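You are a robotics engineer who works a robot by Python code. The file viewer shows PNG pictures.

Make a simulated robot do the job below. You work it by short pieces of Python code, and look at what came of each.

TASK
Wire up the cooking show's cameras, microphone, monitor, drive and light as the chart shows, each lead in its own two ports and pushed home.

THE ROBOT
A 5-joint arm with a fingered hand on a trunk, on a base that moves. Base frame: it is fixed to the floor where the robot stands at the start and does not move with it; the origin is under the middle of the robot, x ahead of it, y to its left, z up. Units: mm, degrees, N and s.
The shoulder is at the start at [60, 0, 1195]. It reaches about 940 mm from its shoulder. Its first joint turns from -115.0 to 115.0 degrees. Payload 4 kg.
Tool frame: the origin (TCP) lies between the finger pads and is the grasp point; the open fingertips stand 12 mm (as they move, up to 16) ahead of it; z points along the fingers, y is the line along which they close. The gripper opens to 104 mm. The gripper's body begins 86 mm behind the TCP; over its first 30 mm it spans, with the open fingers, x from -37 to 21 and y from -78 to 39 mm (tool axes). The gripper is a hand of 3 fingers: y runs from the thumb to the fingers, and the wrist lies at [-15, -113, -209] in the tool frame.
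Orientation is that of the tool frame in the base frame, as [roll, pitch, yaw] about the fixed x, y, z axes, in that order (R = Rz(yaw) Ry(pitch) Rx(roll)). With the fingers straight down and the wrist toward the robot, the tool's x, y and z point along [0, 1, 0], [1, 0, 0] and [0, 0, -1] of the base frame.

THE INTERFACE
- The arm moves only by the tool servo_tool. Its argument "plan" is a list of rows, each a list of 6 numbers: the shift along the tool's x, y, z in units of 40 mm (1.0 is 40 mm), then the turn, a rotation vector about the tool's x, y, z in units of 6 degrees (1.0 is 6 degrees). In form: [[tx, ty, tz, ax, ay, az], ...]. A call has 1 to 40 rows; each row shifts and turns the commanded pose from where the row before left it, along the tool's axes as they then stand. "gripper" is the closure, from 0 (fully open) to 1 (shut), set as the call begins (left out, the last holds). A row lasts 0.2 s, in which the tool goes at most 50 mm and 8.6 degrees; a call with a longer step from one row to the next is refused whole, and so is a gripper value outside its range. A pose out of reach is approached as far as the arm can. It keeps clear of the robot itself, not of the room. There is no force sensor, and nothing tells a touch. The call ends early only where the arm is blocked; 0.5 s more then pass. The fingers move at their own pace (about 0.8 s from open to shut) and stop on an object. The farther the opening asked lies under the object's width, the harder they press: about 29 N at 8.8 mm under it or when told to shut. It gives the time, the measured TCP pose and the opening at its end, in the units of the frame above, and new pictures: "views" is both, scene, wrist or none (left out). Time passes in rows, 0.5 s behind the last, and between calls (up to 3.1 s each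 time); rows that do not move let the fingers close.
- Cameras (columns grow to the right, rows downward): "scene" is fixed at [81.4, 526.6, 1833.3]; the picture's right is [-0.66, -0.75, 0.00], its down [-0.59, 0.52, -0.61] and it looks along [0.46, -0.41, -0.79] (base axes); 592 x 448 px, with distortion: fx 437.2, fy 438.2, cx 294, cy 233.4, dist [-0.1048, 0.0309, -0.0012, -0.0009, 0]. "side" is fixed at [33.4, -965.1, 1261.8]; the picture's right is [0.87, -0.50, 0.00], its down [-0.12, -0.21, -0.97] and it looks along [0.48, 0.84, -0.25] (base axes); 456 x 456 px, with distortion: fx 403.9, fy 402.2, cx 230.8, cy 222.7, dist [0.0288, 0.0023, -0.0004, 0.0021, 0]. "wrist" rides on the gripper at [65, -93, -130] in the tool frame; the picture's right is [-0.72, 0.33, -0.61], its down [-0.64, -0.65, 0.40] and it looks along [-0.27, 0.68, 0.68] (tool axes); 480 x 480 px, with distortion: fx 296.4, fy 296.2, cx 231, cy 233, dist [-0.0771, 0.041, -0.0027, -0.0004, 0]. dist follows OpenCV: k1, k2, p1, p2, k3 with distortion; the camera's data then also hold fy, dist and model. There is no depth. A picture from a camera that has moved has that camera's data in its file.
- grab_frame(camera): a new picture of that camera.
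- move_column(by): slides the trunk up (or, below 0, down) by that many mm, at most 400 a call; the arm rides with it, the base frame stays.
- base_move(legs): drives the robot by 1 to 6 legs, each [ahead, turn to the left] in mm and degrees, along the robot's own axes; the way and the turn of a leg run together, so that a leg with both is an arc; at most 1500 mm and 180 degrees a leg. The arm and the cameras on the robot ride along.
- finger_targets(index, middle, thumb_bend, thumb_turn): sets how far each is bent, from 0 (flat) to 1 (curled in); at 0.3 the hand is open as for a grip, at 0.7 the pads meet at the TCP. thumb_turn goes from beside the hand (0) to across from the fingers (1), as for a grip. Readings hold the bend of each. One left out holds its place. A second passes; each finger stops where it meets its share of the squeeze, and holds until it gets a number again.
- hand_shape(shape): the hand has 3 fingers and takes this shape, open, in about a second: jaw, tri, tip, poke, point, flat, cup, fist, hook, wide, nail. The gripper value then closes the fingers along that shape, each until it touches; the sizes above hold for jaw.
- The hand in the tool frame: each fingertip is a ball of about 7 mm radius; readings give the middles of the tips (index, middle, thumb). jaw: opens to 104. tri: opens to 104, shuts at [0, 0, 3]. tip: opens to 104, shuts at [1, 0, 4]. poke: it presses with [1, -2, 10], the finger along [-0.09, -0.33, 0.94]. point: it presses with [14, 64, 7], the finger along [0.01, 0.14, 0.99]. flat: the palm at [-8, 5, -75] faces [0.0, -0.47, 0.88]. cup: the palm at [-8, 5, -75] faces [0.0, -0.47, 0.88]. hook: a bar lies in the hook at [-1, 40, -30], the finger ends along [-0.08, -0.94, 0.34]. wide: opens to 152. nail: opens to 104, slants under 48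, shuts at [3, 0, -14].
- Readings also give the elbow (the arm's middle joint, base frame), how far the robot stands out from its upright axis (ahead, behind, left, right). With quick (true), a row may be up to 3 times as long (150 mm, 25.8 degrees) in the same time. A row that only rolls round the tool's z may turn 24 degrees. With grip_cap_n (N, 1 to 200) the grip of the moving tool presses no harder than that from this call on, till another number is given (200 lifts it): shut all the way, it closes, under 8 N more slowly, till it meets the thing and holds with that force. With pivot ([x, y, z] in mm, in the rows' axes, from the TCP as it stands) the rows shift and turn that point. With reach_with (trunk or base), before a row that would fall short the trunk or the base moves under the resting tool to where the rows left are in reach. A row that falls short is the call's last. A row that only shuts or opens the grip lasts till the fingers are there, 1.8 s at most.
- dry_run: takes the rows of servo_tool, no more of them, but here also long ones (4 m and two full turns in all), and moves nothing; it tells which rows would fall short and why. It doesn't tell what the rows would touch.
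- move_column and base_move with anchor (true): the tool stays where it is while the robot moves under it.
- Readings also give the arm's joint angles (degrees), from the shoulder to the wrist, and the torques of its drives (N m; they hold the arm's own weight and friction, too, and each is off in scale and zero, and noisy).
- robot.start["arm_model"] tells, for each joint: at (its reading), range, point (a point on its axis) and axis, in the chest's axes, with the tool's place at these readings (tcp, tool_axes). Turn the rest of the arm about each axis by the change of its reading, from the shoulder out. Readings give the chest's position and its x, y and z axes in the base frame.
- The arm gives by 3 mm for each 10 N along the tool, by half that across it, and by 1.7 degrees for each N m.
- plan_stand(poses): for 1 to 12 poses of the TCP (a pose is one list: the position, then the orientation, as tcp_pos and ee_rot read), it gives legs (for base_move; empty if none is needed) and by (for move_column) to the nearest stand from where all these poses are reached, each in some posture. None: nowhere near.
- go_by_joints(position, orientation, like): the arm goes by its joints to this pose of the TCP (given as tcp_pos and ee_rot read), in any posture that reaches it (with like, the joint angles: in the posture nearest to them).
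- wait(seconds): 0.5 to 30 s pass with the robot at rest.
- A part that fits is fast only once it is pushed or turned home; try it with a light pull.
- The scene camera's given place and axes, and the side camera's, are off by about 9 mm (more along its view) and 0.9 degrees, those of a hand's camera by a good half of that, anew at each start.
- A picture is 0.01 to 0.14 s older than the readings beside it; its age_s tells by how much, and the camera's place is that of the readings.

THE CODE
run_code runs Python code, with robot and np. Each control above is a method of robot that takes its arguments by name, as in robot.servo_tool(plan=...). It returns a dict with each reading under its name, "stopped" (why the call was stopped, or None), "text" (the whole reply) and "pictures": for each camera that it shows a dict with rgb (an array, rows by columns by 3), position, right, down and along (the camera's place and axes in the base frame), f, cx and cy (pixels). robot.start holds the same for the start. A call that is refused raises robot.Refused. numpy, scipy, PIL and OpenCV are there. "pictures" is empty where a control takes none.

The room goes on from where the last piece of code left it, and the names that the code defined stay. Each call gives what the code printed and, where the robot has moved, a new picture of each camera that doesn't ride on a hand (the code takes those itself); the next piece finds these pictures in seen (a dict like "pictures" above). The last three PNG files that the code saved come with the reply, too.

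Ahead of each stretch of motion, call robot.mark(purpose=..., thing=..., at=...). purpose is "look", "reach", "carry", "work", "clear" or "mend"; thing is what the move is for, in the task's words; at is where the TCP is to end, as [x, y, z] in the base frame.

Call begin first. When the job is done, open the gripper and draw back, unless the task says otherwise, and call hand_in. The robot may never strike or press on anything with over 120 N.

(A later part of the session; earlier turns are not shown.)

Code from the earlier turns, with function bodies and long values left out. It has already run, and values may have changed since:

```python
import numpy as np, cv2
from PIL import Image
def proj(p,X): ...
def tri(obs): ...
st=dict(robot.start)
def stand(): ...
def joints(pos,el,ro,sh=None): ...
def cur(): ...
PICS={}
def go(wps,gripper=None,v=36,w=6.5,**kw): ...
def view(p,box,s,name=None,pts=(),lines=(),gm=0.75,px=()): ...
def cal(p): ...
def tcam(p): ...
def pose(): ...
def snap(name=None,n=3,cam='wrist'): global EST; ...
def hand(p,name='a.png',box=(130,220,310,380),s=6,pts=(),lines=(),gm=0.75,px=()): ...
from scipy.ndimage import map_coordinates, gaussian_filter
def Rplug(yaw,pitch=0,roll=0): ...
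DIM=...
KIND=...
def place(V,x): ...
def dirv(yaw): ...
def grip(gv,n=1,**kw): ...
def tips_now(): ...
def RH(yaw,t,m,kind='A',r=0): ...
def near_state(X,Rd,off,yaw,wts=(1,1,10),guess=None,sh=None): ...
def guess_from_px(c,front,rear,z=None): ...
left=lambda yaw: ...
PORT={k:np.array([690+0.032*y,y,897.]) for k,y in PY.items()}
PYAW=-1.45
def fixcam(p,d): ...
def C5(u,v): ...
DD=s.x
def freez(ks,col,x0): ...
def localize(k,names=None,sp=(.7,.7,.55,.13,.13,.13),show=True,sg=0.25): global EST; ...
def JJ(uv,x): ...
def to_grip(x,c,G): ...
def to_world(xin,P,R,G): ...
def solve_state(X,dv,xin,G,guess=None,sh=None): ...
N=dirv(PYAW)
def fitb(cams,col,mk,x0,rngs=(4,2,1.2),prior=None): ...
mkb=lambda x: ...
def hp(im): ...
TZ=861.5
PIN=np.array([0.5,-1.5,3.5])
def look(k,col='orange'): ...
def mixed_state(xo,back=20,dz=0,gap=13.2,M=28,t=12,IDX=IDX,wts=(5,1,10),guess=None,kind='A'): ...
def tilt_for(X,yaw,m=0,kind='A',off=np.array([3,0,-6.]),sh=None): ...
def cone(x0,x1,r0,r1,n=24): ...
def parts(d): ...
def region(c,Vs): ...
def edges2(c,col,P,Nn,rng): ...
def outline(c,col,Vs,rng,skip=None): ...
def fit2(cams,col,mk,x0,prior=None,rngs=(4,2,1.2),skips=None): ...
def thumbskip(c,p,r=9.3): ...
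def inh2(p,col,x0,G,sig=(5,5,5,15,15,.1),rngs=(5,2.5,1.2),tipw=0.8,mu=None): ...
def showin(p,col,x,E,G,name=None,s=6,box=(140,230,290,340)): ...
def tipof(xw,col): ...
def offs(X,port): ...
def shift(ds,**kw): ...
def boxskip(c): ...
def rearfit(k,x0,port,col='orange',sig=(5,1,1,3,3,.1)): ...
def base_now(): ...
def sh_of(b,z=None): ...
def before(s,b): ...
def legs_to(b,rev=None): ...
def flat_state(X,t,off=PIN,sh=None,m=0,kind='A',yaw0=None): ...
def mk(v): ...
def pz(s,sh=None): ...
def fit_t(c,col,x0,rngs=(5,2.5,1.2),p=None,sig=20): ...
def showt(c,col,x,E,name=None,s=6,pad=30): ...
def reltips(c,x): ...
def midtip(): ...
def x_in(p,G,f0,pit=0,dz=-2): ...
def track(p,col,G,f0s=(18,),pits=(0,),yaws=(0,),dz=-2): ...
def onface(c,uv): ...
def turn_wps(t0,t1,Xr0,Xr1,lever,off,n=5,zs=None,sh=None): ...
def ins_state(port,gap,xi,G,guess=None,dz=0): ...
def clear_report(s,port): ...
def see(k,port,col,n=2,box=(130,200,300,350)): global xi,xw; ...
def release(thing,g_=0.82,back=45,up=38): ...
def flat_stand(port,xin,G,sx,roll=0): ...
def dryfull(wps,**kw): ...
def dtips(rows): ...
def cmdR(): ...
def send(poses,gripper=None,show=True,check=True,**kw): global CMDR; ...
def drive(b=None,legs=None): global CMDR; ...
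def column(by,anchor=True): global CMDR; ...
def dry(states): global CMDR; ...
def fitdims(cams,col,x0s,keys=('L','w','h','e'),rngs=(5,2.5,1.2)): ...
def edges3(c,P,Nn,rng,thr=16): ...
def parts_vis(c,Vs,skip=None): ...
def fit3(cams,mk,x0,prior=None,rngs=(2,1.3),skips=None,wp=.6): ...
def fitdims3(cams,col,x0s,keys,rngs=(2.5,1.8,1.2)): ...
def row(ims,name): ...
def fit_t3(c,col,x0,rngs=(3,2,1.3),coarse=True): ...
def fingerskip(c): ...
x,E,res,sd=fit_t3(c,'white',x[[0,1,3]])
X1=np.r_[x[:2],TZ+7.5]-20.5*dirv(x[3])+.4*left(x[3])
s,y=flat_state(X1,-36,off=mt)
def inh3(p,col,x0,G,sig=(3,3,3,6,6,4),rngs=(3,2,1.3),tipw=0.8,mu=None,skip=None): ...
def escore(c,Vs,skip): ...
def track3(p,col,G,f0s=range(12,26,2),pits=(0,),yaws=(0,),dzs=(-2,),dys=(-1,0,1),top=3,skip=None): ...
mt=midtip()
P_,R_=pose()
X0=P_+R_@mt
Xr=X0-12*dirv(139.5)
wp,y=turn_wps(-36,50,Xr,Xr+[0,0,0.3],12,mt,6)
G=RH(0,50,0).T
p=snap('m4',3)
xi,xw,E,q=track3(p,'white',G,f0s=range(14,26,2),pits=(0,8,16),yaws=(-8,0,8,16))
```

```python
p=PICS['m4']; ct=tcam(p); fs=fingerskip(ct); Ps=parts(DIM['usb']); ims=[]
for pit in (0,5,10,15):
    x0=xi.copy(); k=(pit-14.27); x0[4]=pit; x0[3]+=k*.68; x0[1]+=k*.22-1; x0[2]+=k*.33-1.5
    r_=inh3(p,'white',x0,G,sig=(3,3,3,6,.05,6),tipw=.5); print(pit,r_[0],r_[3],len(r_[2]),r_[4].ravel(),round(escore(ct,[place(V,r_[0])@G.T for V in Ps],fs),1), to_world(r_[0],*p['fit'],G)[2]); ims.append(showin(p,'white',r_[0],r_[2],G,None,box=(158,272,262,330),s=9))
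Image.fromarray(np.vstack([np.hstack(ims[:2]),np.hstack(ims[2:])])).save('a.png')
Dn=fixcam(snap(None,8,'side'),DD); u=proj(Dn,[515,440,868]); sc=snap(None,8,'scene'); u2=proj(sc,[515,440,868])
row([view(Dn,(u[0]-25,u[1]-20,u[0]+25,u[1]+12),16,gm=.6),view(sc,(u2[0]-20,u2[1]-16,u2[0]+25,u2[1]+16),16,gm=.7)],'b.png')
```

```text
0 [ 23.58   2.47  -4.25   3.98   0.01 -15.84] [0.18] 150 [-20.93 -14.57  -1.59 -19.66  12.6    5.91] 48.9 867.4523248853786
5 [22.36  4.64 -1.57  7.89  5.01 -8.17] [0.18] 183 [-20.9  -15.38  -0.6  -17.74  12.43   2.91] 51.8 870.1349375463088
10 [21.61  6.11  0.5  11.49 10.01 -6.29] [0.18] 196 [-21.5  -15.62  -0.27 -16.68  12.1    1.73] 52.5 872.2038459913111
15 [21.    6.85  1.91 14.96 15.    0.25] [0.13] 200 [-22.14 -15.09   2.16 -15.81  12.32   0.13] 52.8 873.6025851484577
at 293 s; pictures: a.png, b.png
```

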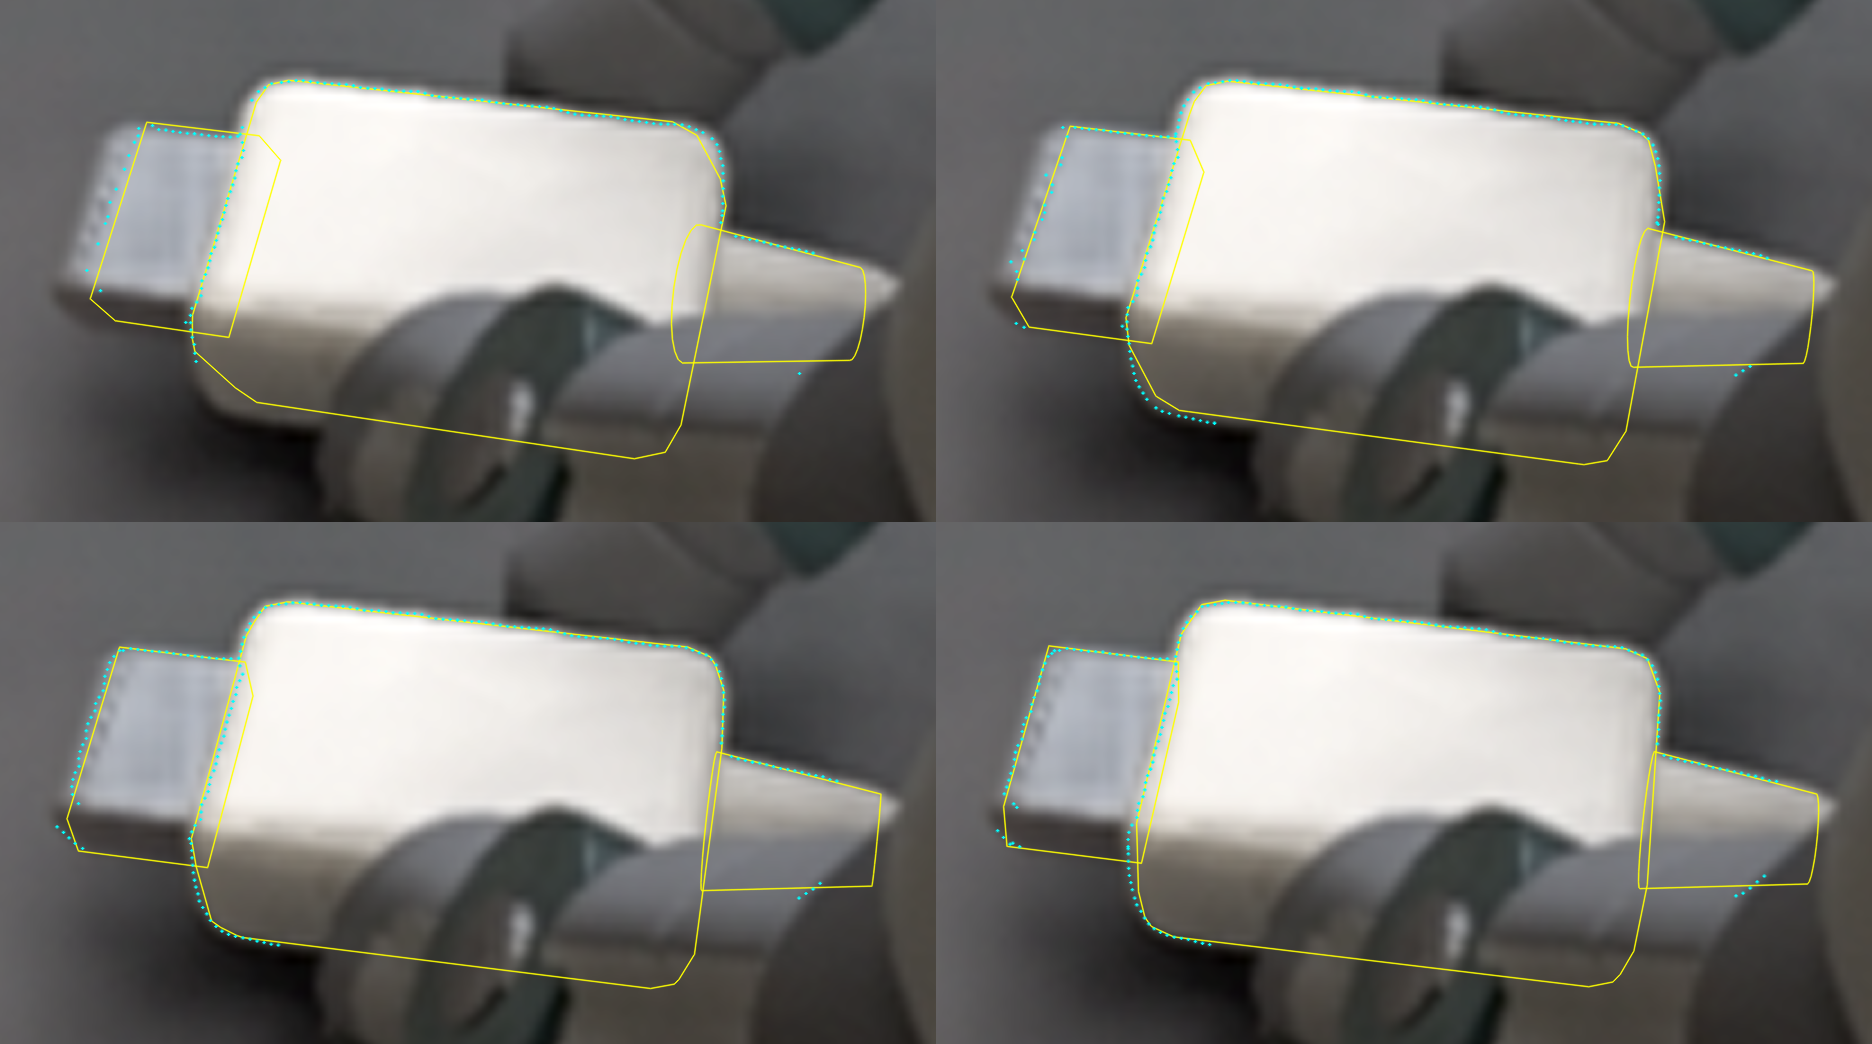

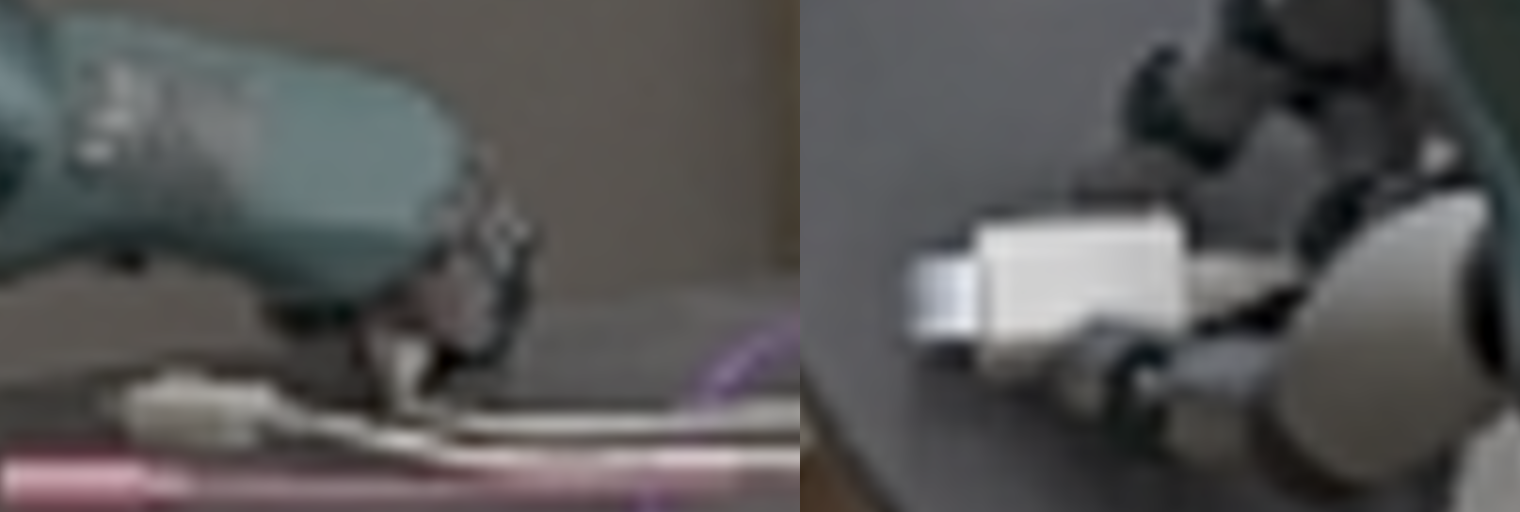

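```python
mt=midtip(); 
wp=[flat_state(np.array(X,float),50,off=mt)[0] for X in ([485,432,890],[450,420,925],[500,385,1060],[555,290,1235],[575,120,1255])]
for w_ in wp: print(w_,joints(w_[:3],w_[3],w_[4]))
print(dry(wp))
go(wp,v=24,w=5,grip_cap_n=10)
p=snap('m5',2); xi,xw,E,q=track3(p,'white',G,f0s=range(16,24,2),pits=(10,15,20,25),yaws=(8,13,18),dzs=(-2,0))
Dn=fixcam(snap(None,4,'side'),DD); u=proj(Dn,[560,120,1050]); view(Dn,(u[0]-70,u[1]-100,u[0]+70,u[1]+100),5,'b.png',gm=.6)
showin(p,'white',xi,E,G,'a.png',box=(150,240,300,350),s=5)
```

```text
[483.23 429.06 891.91  30.89  63.21] [-20.22 103.53 101.5  -84.13  63.21 497.02]
[448.15 417.11 926.91  30.89  63.21] [-18.62 100.46 111.92 -91.49  63.21 450.46]
[ 497.91  382.28 1061.91   30.89   63.21] [-13.72  74.88 131.04 -85.03  63.21 355.74]
[ 552.43  287.72 1236.91   30.89   63.21] [ -2.88  37.54 141.77 -58.41  63.21 298.08]
[ 571.89  118.54 1256.91   30.89   63.21] [ 13.66  36.94 129.79 -45.83  63.21 362.29]
every row is in reach
t=299.1 n=30 tcp=[ 571.6  117.8 1255.4] err=[-0.29 -0.74 -1.51] rot=[ 0.09 -0.08 -0.15] w=12.4 tips=[1.0, 13.4, 4.0],[1.6, -14.0, 3.9] q=[13.7, 37.3, 0.0, 129.4, 0.0, -45.8, 63.3] tq=[0.06, -16.23, 0.06, -3.64, -0.03, -1.1, 0.02]
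in hand [23.34  2.47  3.19  8.96 27.72 -3.38] sd [0.38 0.45 0.64 0.67 0.85 3.11] [0.2] 162 49 tips [-21.68 -12.94   5.   -17.39  14.13   4.93] 
world [ 594.46  125.88 1258.53   22.13   27.8    -3.34]
at 301 s; pictures: scene, side, b.png, a.png
```

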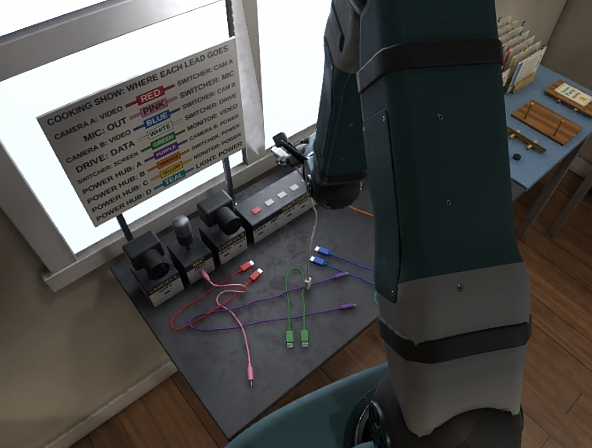

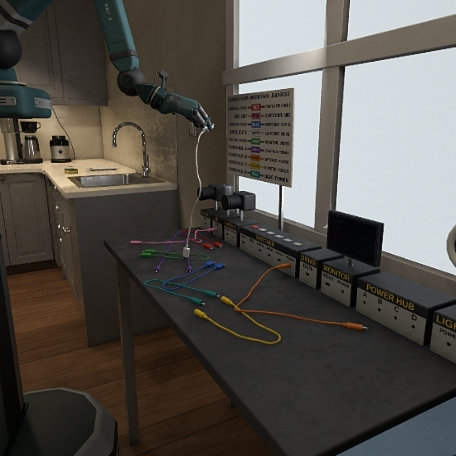

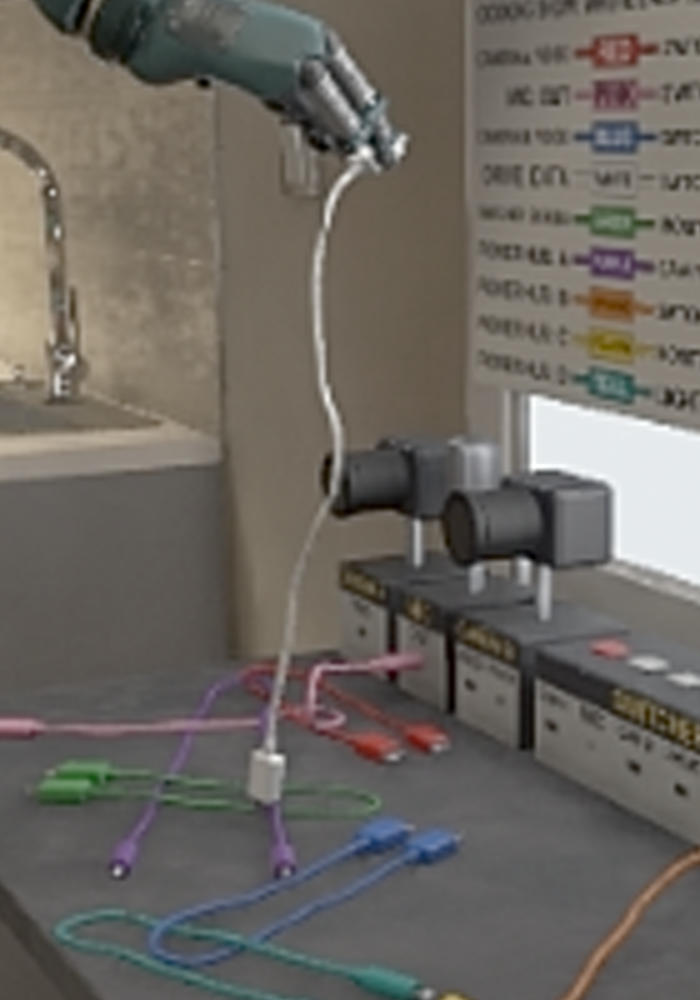

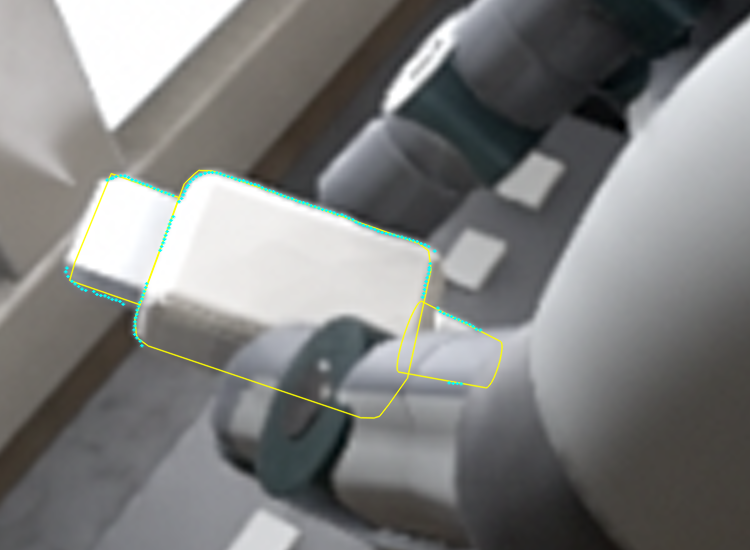

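```python
Xh,_=tri([(Dn,(int(u[0]-70)+265/5,int(u[1]-100)+775/5)),(seen['scene'] if False else sc,(307.5,283))]); P_,R_=pose(); o_=Xh-(P_+R_@mt); print(Xh,o_)
A0=np.array([607,-35])-o_[:2]; zt=TZ+23-o_[2]; print(A0,zt)
pts=[[A0[0],A0[1]+25,1255],[A0[0]-4,A0[1]-8,zt-5],[A0[0]-22,A0[1]-48,zt-50],[585,-165,1100],[500,-240,990],[505,-243,945]]
wp=[flat_state(np.array(X,float),50,off=mt)[0] for X in pts]
for w_ in wp: print(w_,joints(w_[:3],w_[3],w_[4]))
go(wp,v=20,w=5)
p=snap('m6',2); hand(p,'a.png',box=(0,0,480,480),s=2)
Dn=fixcam(snap(None,3,'side'),DD); u=proj(Dn,[560,-130,890]); view(Dn,(u[0]-70,u[1]-50,u[0]+70,u[1]+50),7,'b.png',gm=.6)
```

```text
[495.38 117.38 885.62] [ -80.03   -2.22 -367.78]
[687.03 -32.78] 1252.282826616954
[ 683.83   -9.01 1256.91   30.89   63.21] [ 17.76  50.46  96.01 -25.58  63.21 519.87]
[ 679.78  -41.88 1249.19   30.89   63.21] [ 20.05  53.08  92.03 -24.22  63.21 535.72]
[ 661.72  -81.69 1204.19   30.89   63.21] [ 23.36  60.01  87.16 -26.29  63.21 554.24]
[ 581.59 -165.38 1101.91   30.89   63.21] [ 32.39  74.49  78.08 -31.68  63.21 586.08]
[ 496.57 -239.86  991.91   30.89   63.21] [ 41.15  93.7   57.76 -30.56  63.21 643.74]
[ 501.57 -242.87  946.91   30.89   63.21] [ 40.94 104.43  42.56 -26.1   63.21 673.74]
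t=308.0 n=35 tcp=[ 498.9 -241.4  946.6] err=[-2.67  1.47 -0.31] rot=[0.11 0.18 0.03] w=9.1 tips=[0.6, 11.2, 4.1],[0.7, -12.5, 3.8] q=[41.0, 104.0, 0.0, 43.2, 0.0, -26.1, 63.2] tq=[0.09, -23.3, 0.26, -5.58, -0.05, -1.02, 0.06]
at 308 s; pictures: scene, side, a.png, b.png
```

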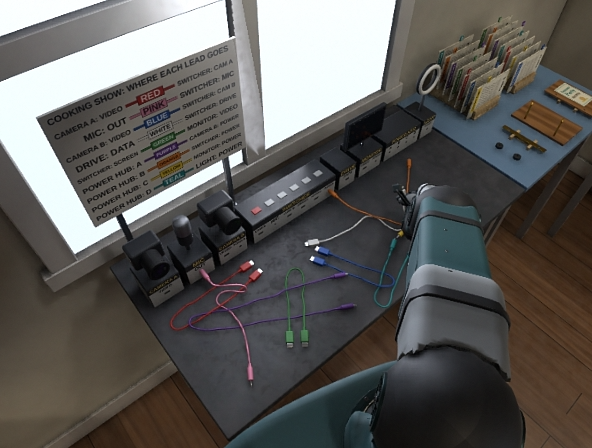

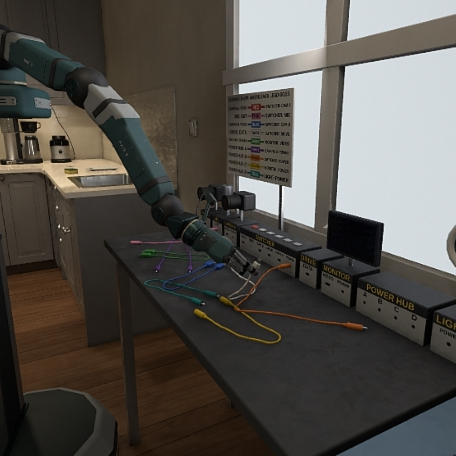

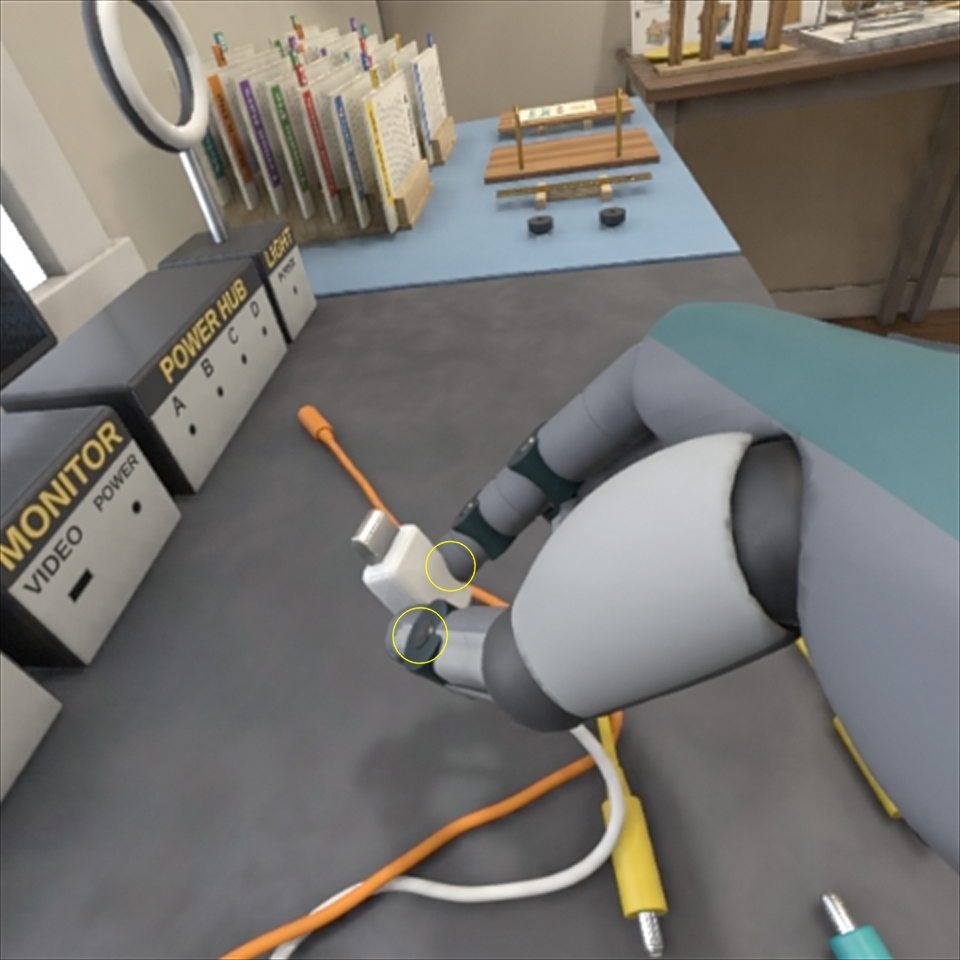

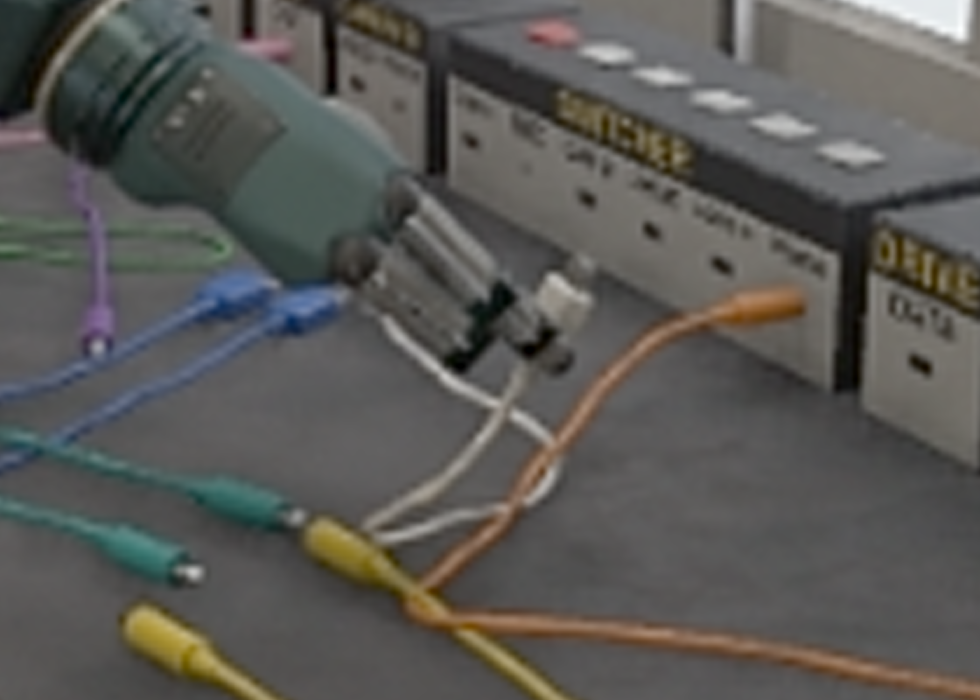

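```python
column(-48,anchor=False)
mt=midtip()
wp=[flat_state(np.array(X,float),50,off=mt)[0] for X in ([518,-240,886],[535,-235,874],[548,-231,TZ+8])]
for w_ in wp: print(w_,joints(w_[:3],w_[3],w_[4]))
go(wp,v=14,w=5,grip_cap_n=5)
p=snap('m7',2); localize('m7'); hand(p,'a.png',box=(130,220,310,390),s=5)
Dn=fixcam(snap(None,3,'side'),DD); u=proj(Dn,[560,-200,890]); view(Dn,(u[0]-50,u[1]-35,u[0]+50,u[1]+35),9,'b.png',gm=.6)
```

```text
column 309.2 [  77.81  371.62 1419.31  -17.54] tcp [500.4, -242.5, 900.6]
[ 514.5  -239.87  888.04   30.89   63.21] [ 39.85 108.94  34.6  -22.65  63.21 684.77]
[ 531.5  -234.95  876.04   30.89   63.21] [ 38.57 117.49  18.84 -15.43  63.21 696.82]
[ 544.5  -231.01  871.54   30.89   63.21] [   nan    nan    nan    nan    nan 703.32]
JOINT [ 537.9  -233.02  873.41   30.89   63.21] [   nan    nan    nan    nan    nan 700.26]
Traceback (most recent call last):
  File "code140", line 6, in <module>
    go(wp,v=14,w=5,grip_cap_n=5)
    ~~^^^^^^^^^^^^^^^^^^^^^^^^^^
  File "code9", line 26, in go
    if not jok(j): print('JOINT',q,j); raise RuntimeError('joint limit')
                                       ^^^^^^^^^^^^^^^^^^^^^^^^^^^^^^^^^
RuntimeError: joint limit
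at 309 s; pictures: scene, side
```

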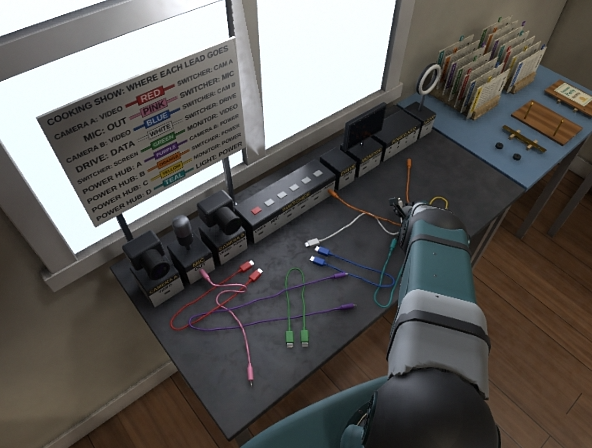

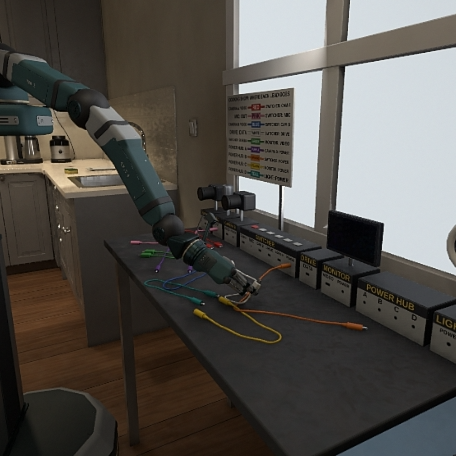

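```python
column(-270)
p=snap('m7',2); hand(p,'a.png',box=(130,220,310,390),s=5); print(st['gripper_width'],st['fingertips'])
Dn=fixcam(snap(None,3,'side'),DD); u=proj(Dn,[530,-220,890]); view(Dn,(u[0]-50,u[1]-35,u[0]+50,u[1]+35),9,'b.png',gm=.6)
```

```text
column 313.5 [  78.31  373.02 1319.2   -17.54] tcp [500.3, -242.6, 900.1]
10.1 [[0.6, 11.2, 4.1], [-7.7, -3.3, -56.6], [0.7, -12.5, 3.8]]
at 314 s; pictures: scene, side, a.png, b.png
```

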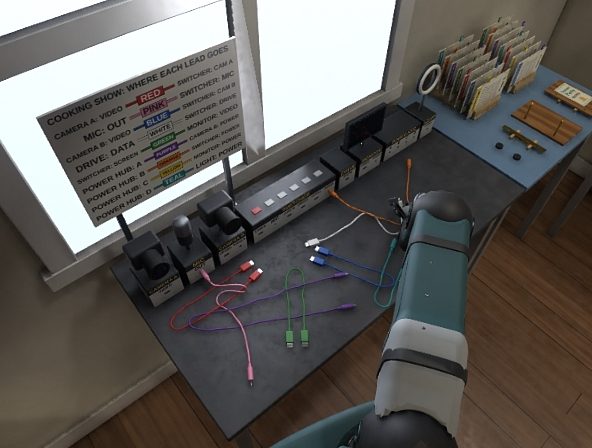

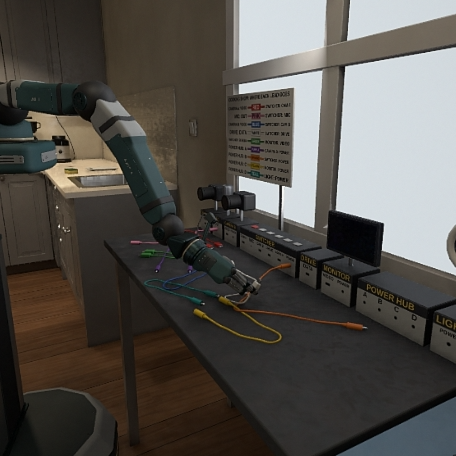

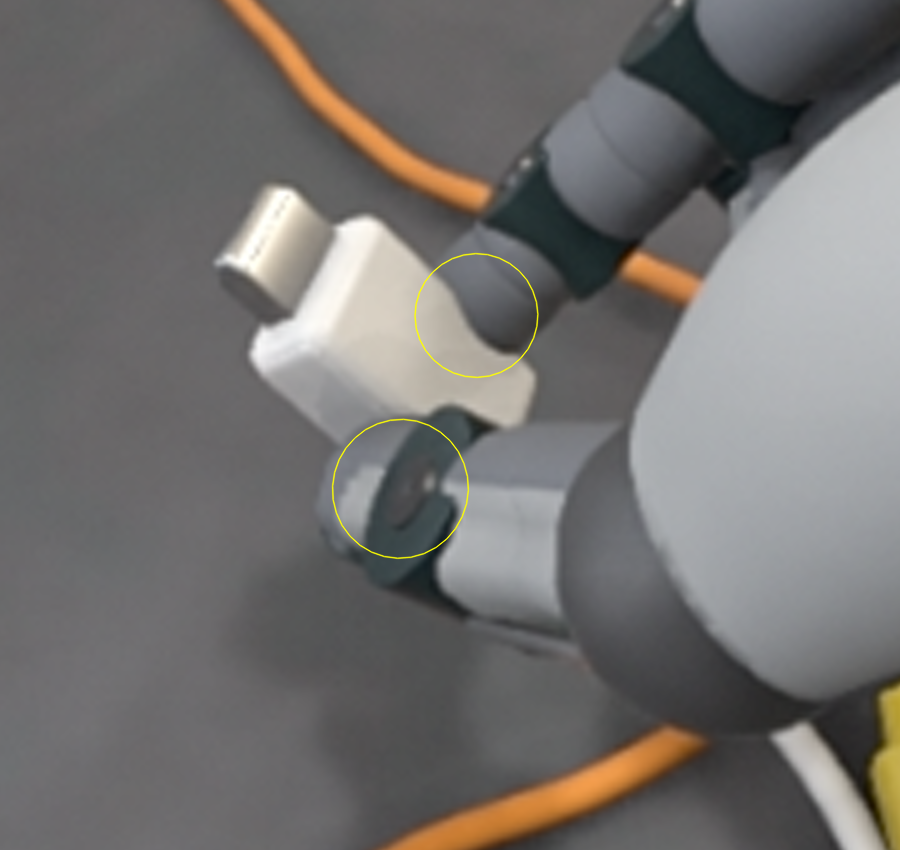

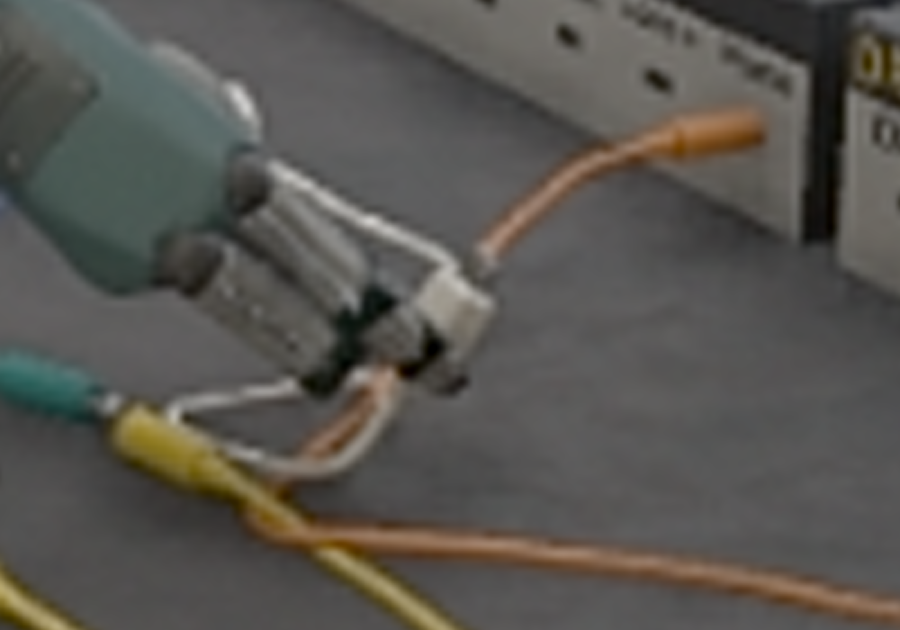

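```python
wp=[flat_state(np.array(X,float),50,off=mt)[0] for X in ([530,-238,887],[565,-231,875],[592,-228,TZ+9])]
print(joints(wp[-1][:3],*wp[-1][3:]))
go(wp,v=16,w=5,grip_cap_n=5)
grip(0.75,1,grip_cap_n=200)
p=snap('m8',3); localize('m8'); c=cal(p); hand(p,'a.png',box=(130,220,310,390),s=5)
```

```text
[ 34.93  96.04  44.72 -19.87  63.21 670.19]
t=316.0 n=10 tcp=[ 588.2 -227.5  872.7] err=[-0.3   0.67  0.16] rot=[ 0.13 -0.02 -0.1 ] w=10.6 tips=[0.6, 11.2, 4.1],[0.7, -12.5, 3.8] q=[34.9, 95.6, 0.0, 45.5, 0.0, -20.1, 63.4] tq=[-0.08, -23.93, 0.16, -6.44, -0.04, -1.04, 0.09]
t=317.3 tcp=[587.8, -227.7, 872.5] w=26.1 tips=[[0.1, 20.9, 3.5], [-9.1, -3.1, -47.7], [0.0, -21.6, 2.5]] bend=[0.59, 0.94, 0.59, 1.0] tq=[-0.2, -24.21, 0.25, -6.46, -0.01, -0.96, 0.06]
loc m8 [ 0.32 -0.28  0.36  0.04 -0.03 -0.02] ['DRIVE', 'MON_V', 'MON_P', 'HUB_A', 'HUB_B', 'HUB_C', 'HUB_D'] max px 0.05
at 317 s; pictures: scene, side, a.png
```

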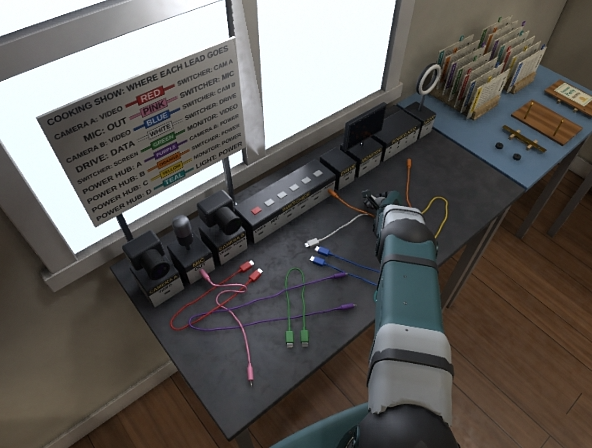

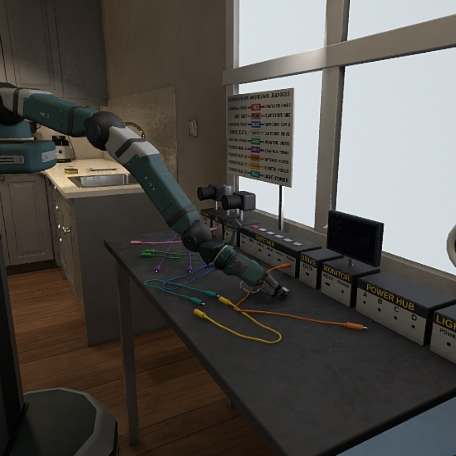

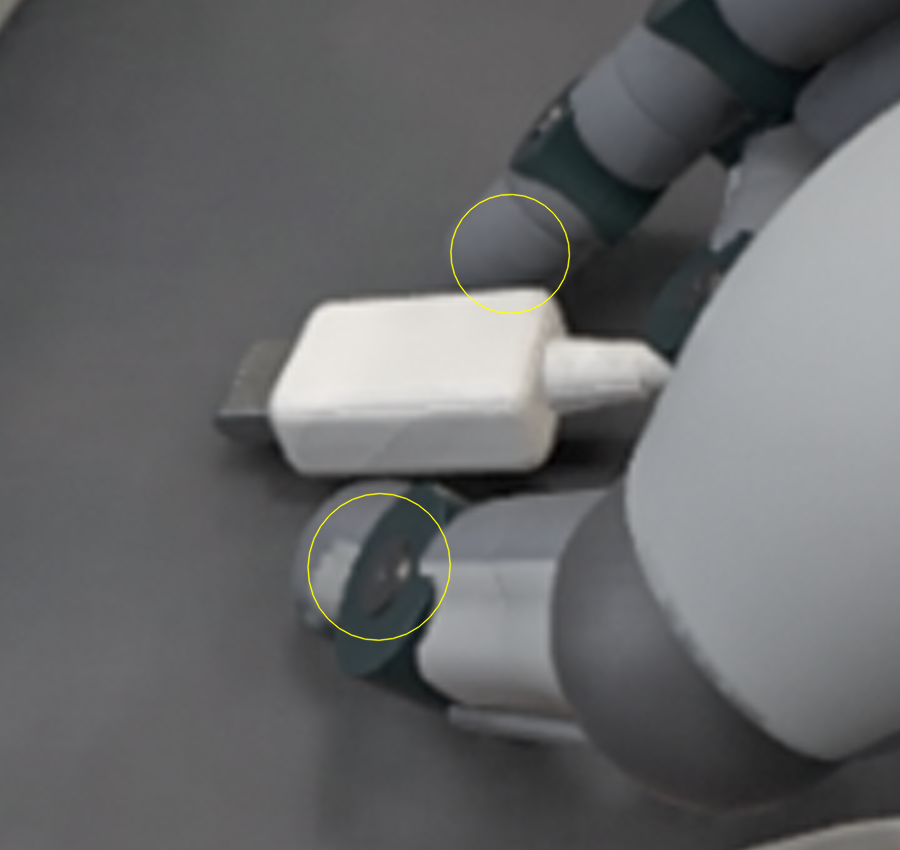

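```python
x,E,res,sd=fit_t3(c,'white',guess_from_px(c,(130+292/5,220+385/5),(130+550/5,220+372/5))); print(x,res,sd); print(reltips(c,x)); showt(c,'white',x,E,'a.png',pad=40,s=6)
print(flat_state(c['P']+c['R']@midtip(),50,off=midtip())[1])
for t_ in (48,50,52):
  for dl in (0,3,6):
    G_=RH(0,t_,0).T; xin=np.r_[PIN@G_+19*dirv(dl),dl,0,0]; print(t_,dl,np.round(flat_stand('DRIVE',xin,G_,stand()[0])),end='; ')
```

```text
[ 610.82 -229.67  867.35    9.42    0.      0.  ] [0.34] [0.06 0.1  0.26]
[[-25.3  -15.88   3.15]
 [-13.36  24.92   3.86]]
-7.949484148900734
48 0 [ 351.  619. 1024.]; 48 3 [ 417.  666. 1024.]; 48 6 [ 492.  722. 1024.]; 50 0 [ 333.  603. 1018.]; 50 3 [ 397.  648. 1018.]; 50 6 [ 469.  701. 1018.]; 52 0 [ 317.  588. 1012.]; 52 3 [ 379.  631. 1012.]; 52 6 [ 449.  682. 1012.];
at 317 s; pictures: a.png
```

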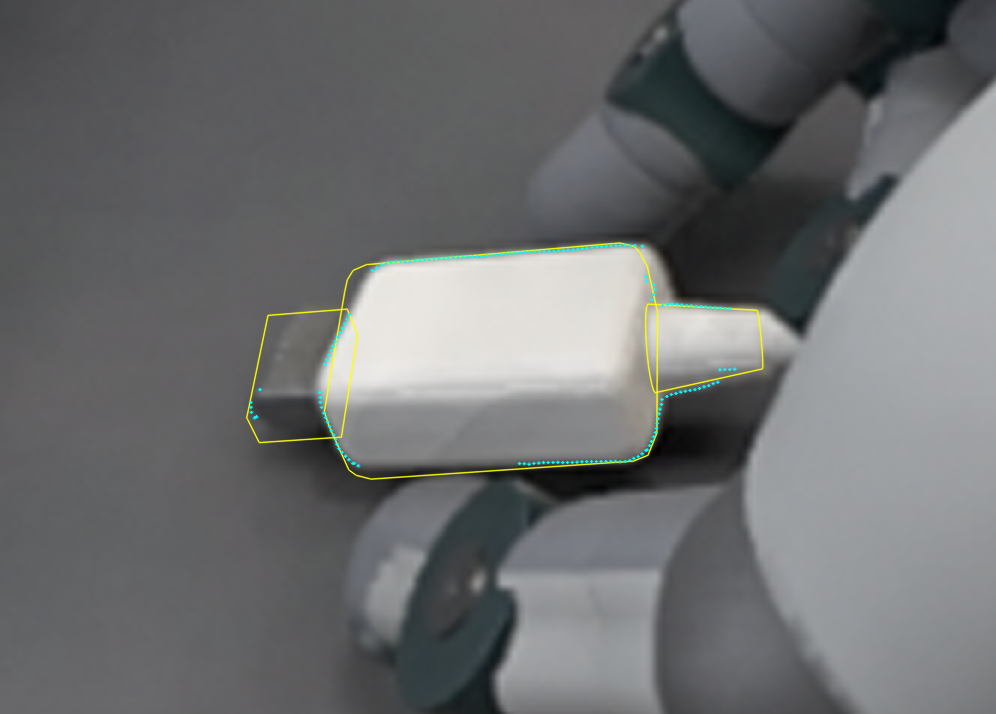

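```python
def fit6(c,col,x0,sig=(4,4,4,10,15,20),rngs=(3,2,1.3),table=True):
    d=DIM[KIND[col]]; Ps=parts(d); x0=np.array(x0,float); Vb=np.vstack([Ps[0],Ps[2]])
    pr=lambda x: np.r_[(x-x0)/sig,((place(Vb,x)[:,2].min()-TZ)/.6 if table else 0)]
    x,sd,E,res=fit3([c],lambda x:[[place(V,x) for V in Ps]],x0,prior=pr,rngs=rngs,skips=[fingerskip(c)])
    return x,E[0],res,escore(c,[place(V,x) for V in Ps],fingerskip(c))
best=max((fit6(c,'white',[611,-229,869,yw,pit,ro]) for yw,pit,ro in ((3,-8,10),(3,-8,20),(0,-12,15),(6,-4,20))),key=lambda a:a[3]); x,E,res,sc_=best; print(x,res,sc_); showt(c,'white',x,E,'a.png',pad=40,s=6)
print(reltips(c,x))
Dn=fixcam(snap(None,5,'side'),DD); u=proj(Dn,[560,-200,890]); sc=snap(None,5,'scene'); u2=proj(sc,[560,-170,868])
row([view(Dn,(u[0]-45,u[1]-25,u[0]+40,u[1]+30),11,gm=.6),view(sc,(u2[0]-50,u2[1]-35,u2[0]+35,u2[1]+35),9,gm=.7)],'b.png')
```

```text
[ 608.97 -229.25  869.48    2.6    -6.23   13.42] [0.1] 58.64534238100421
[[-21.4  -19.27   1.02]
 [-14.39  22.66   1.74]]
at 317 s; pictures: a.png, b.png
```

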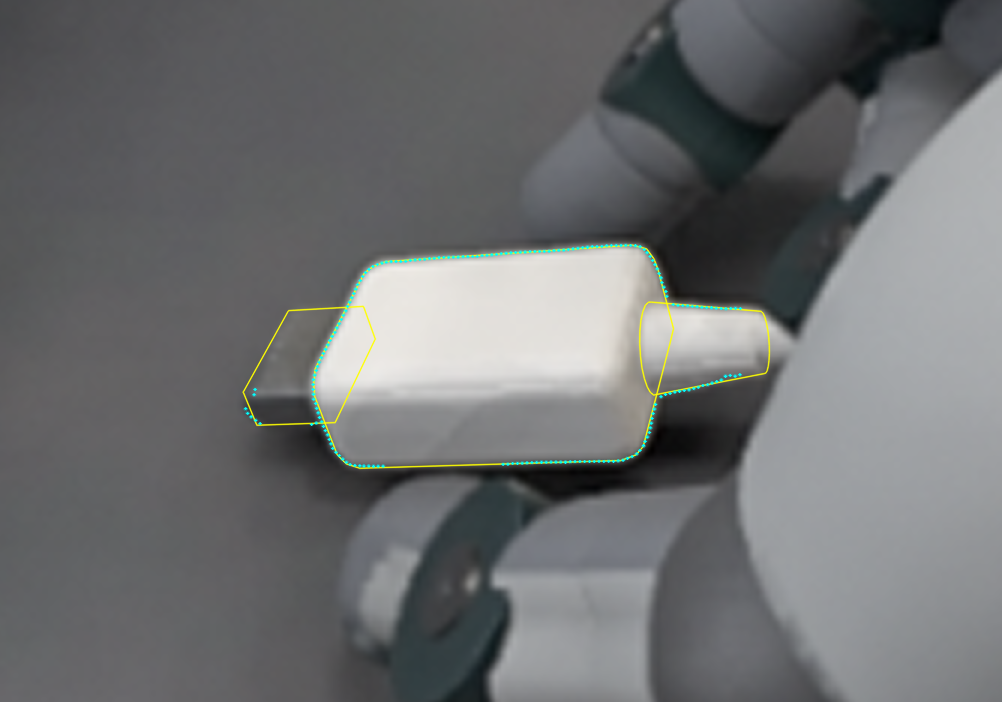

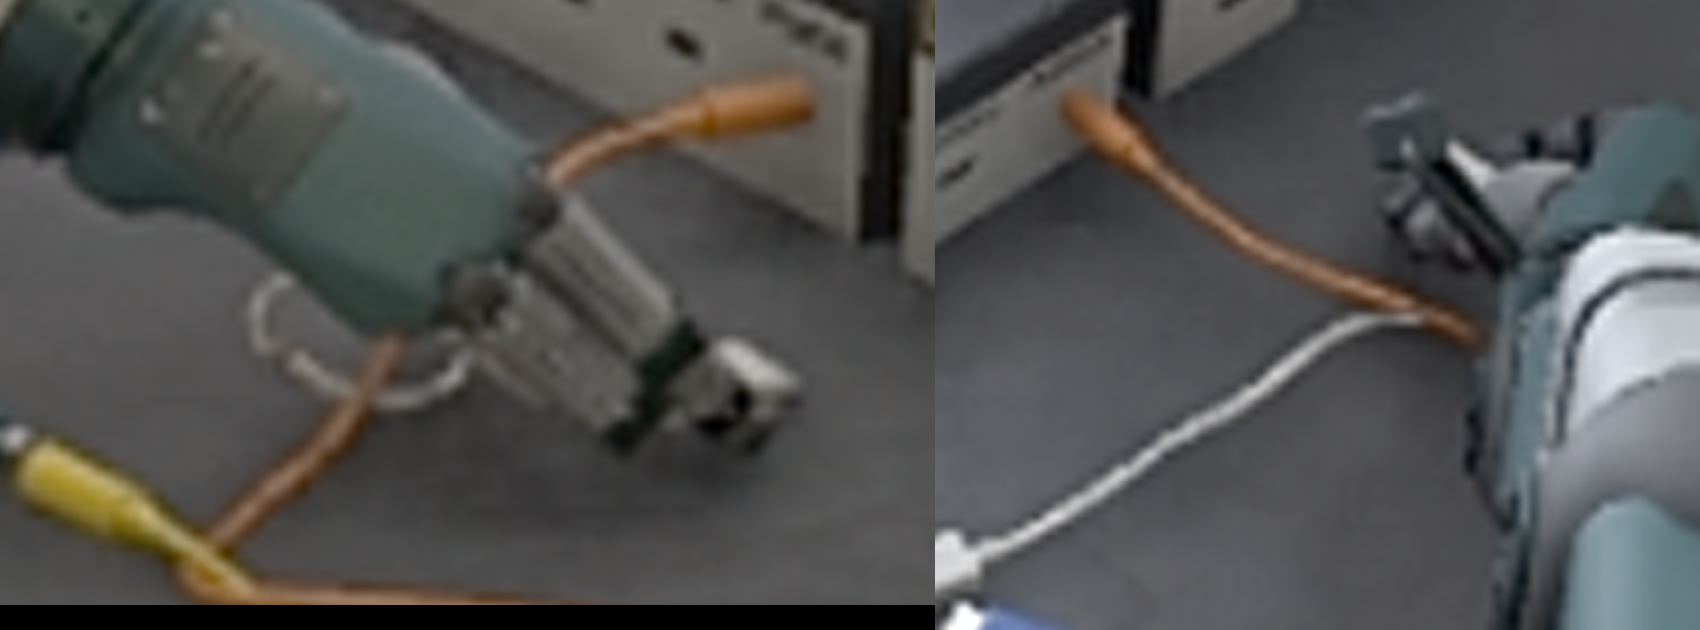

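```python
r=column(-150); print(r['text'][:200])
p=snap('m9',2); localize('m9'); c=cal(p); x,E,res,sc_=fit6(c,'white',x); print(x,res); print(reltips(c,x))
Xc=x[:3]+Rplug(*x[3:6])@[-20.5,0,0]; Xc[2]=max(Xc[2]-.5,TZ+8); s,y=flat_state(Xc,50,off=midtip()); print(y,s-cur())
go([s],v=8)
grip(1.0,9,grip_cap_n=200)
G=RH(0,50,0).T
p=snap('m10',3); localize('m10'); xi,xw,E,q=track3(p,'white',G,f0s=range(16,24,2),pits=(-6,0),yaws=(0,5,10),dzs=(-1,1)); showin(p,'white',xi,E,G,'a.png',box=(160,250,300,350),s=7)
print(np.round(flat_stand('DRIVE',xi,G,stand()[0])),stand())
```

```text
column 319.8 [  78.31  373.12 1319.2   -17.54] tcp [586.6, -228.2, 873.1]
time: 319.8
tcp_pos: [586.6, -228.2, 873.1]
ee_rot: [-179.8, -50.0, -8.2]
gripper_width: 26.1
shape: tip
bend: [0.59, 0.93, 0.59, 1.0]
fingertips: [[0.1, 20.9, 3.5], [-9.1, -3.1, -47.7], [0.0, -21.6, 
loc m9 [ 0.65 -0.4   0.28  0.06 -0.02 -0.01] ['DRIVE', 'MON_V', 'MON_P', 'HUB_A', 'HUB_B', 'HUB_C', 'HUB_D'] max px 0.09
[ 608.06 -227.76  868.06    5.14   -6.97    4.15] [0.12]
[[-21.67 -19.85   3.44]
 [-12.83  21.73   4.17]]
-8.188940935003721 [-3.   -1.2  -1.82 -0.14 -0.15]
t=320.5 n=3 tcp=[ 587.6 -229.   872.8] err=[2.17 0.6  0.86] rot=[ 0.13 -0.02 -0.06] w=26.1 tips=[0.1, 20.9, 3.5],[0.0, -21.6, 2.5] q=[35.1, 95.6, 0.0, 45.5, 0.0, -20.2, 63.3] tq=[-0.39, -24.11, 0.11, -6.54, -0.01, -0.9, 0.05]
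t=323.1 tcp=[587.5, -228.9, 872.6] w=8.3 tips=[[-0.2, 11.5, 4.2], [-8.1, -2.3, -57.9], [0.2, -14.9, 2.7]] bend=[0.65, 1.0, 0.65, 1.0] tq=[-0.22, -24.14, 0.25, -6.47, -0.01, -0.97, 0.07]
loc m10 [-0.35 -0.59 -0.44  0.03  0.04  0.02] ['DRIVE', 'MON_V', 'MON_P', 'HUB_A', 'HUB_B', 'HUB_C', 'HUB_D', 'LIGHT'] max px 0.1
in hand [19.06  4.83 -3.01  9.63 -7.6   5.79] sd [0.2  0.25 0.34 0.5  0.61 0.85] [0.11] 149 52 tips [-18.33 -13.59  -0.92 -15.    12.62  -1.84] 
world [ 606.15 -227.87  869.06    1.44   -7.7     5.93]
[523. 727. 981.] [  78.31  373.02 1319.19  -17.54]
at 323 s; pictures: scene, side, a.png
```

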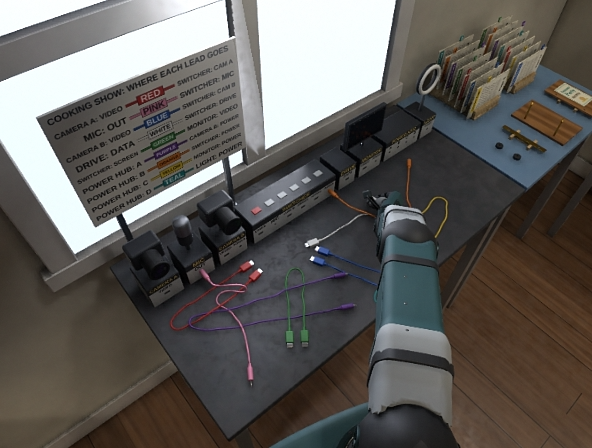

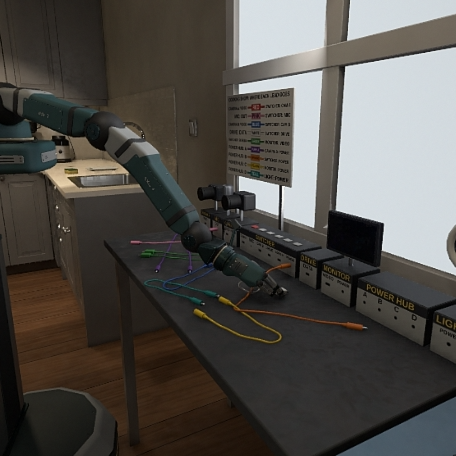

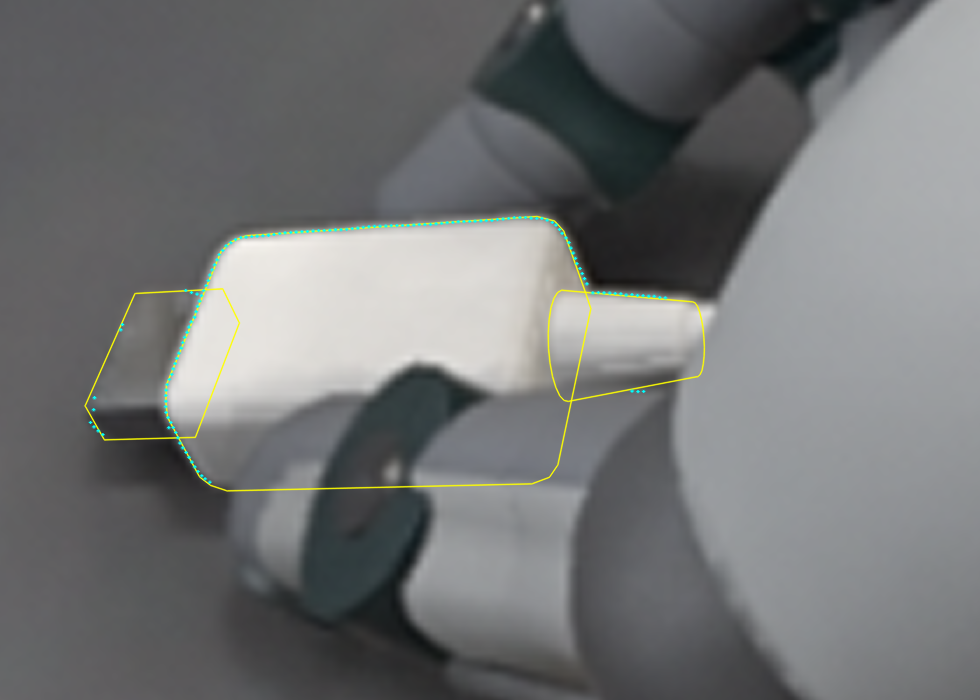

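```python
print(r['text'][200:])
def best_flat(port,xin,G,gap=10,sh=None,wts=(1,1,1),guess=None):
    """arm state that holds the plug's pin tip on the port's axis, with the least (roll, pitch, yaw) error"""
    Rd=Rplug(PYAW)@Rplug(*xin[3:6]).T@G.T; off=G@(xin[:3]+Rplug(*xin[3:6])[:,0]*8)
    return near_state(PORT[port]-N*(gap-8),Rd,off,PYAW,wts=wts,guess=guess,sh=sh)
for w_ in ((1,1,1),(.5,1,1),(1,3,3)):
    s,e=best_flat('DRIVE',xi,G,wts=w_); print(s,e,joints(s[:3],s[3],s[4]))
```

```text
2.5]]
joint angles: [34.9, 95.4, 0.0, 45.8, 0.0, -20.1, 63.4]
joint torques: [-0.3, -24.28, 0.21, -6.48, 0.01, -0.98, 0.12]
elbow: [281.0, 107.7, 1251.8]
out of reach, approached as far as the arm can: row 1
trunk travel left (down, up): [-832.0, 158.0]
robot x, y, heading: [22.6, 393.6, -17.6]
stands out: [745.0, 286.0, 326.0, 474.0]
chest position: [21.1, 391.2, 1319.2]
chest axes: [[0.9535, -0.3013, 0.0], [0.3013, 0.9535, 0.0001], [0.0, -0.0001, 1.0]]
[ 656.64 -220.24  892.79   21.81   68.15] [ 1.28 -1.36  4.78] [ 30.85 110.13  17.72 -16.04  68.15 697.18]
[ 656.59 -219.82  892.76   24.54   70.36] [ 4.67 -1.13  3.88] [ 30.83 107.58  21.17 -14.21  70.36 695.87]
[ 656.54 -219.3   892.78   27.62   72.84] [ 8.44 -0.82  2.77] [ 30.8  105.8   22.91 -11.09  72.84 694.97]
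at 323 s; pictures: none, as the robot has not moved
```

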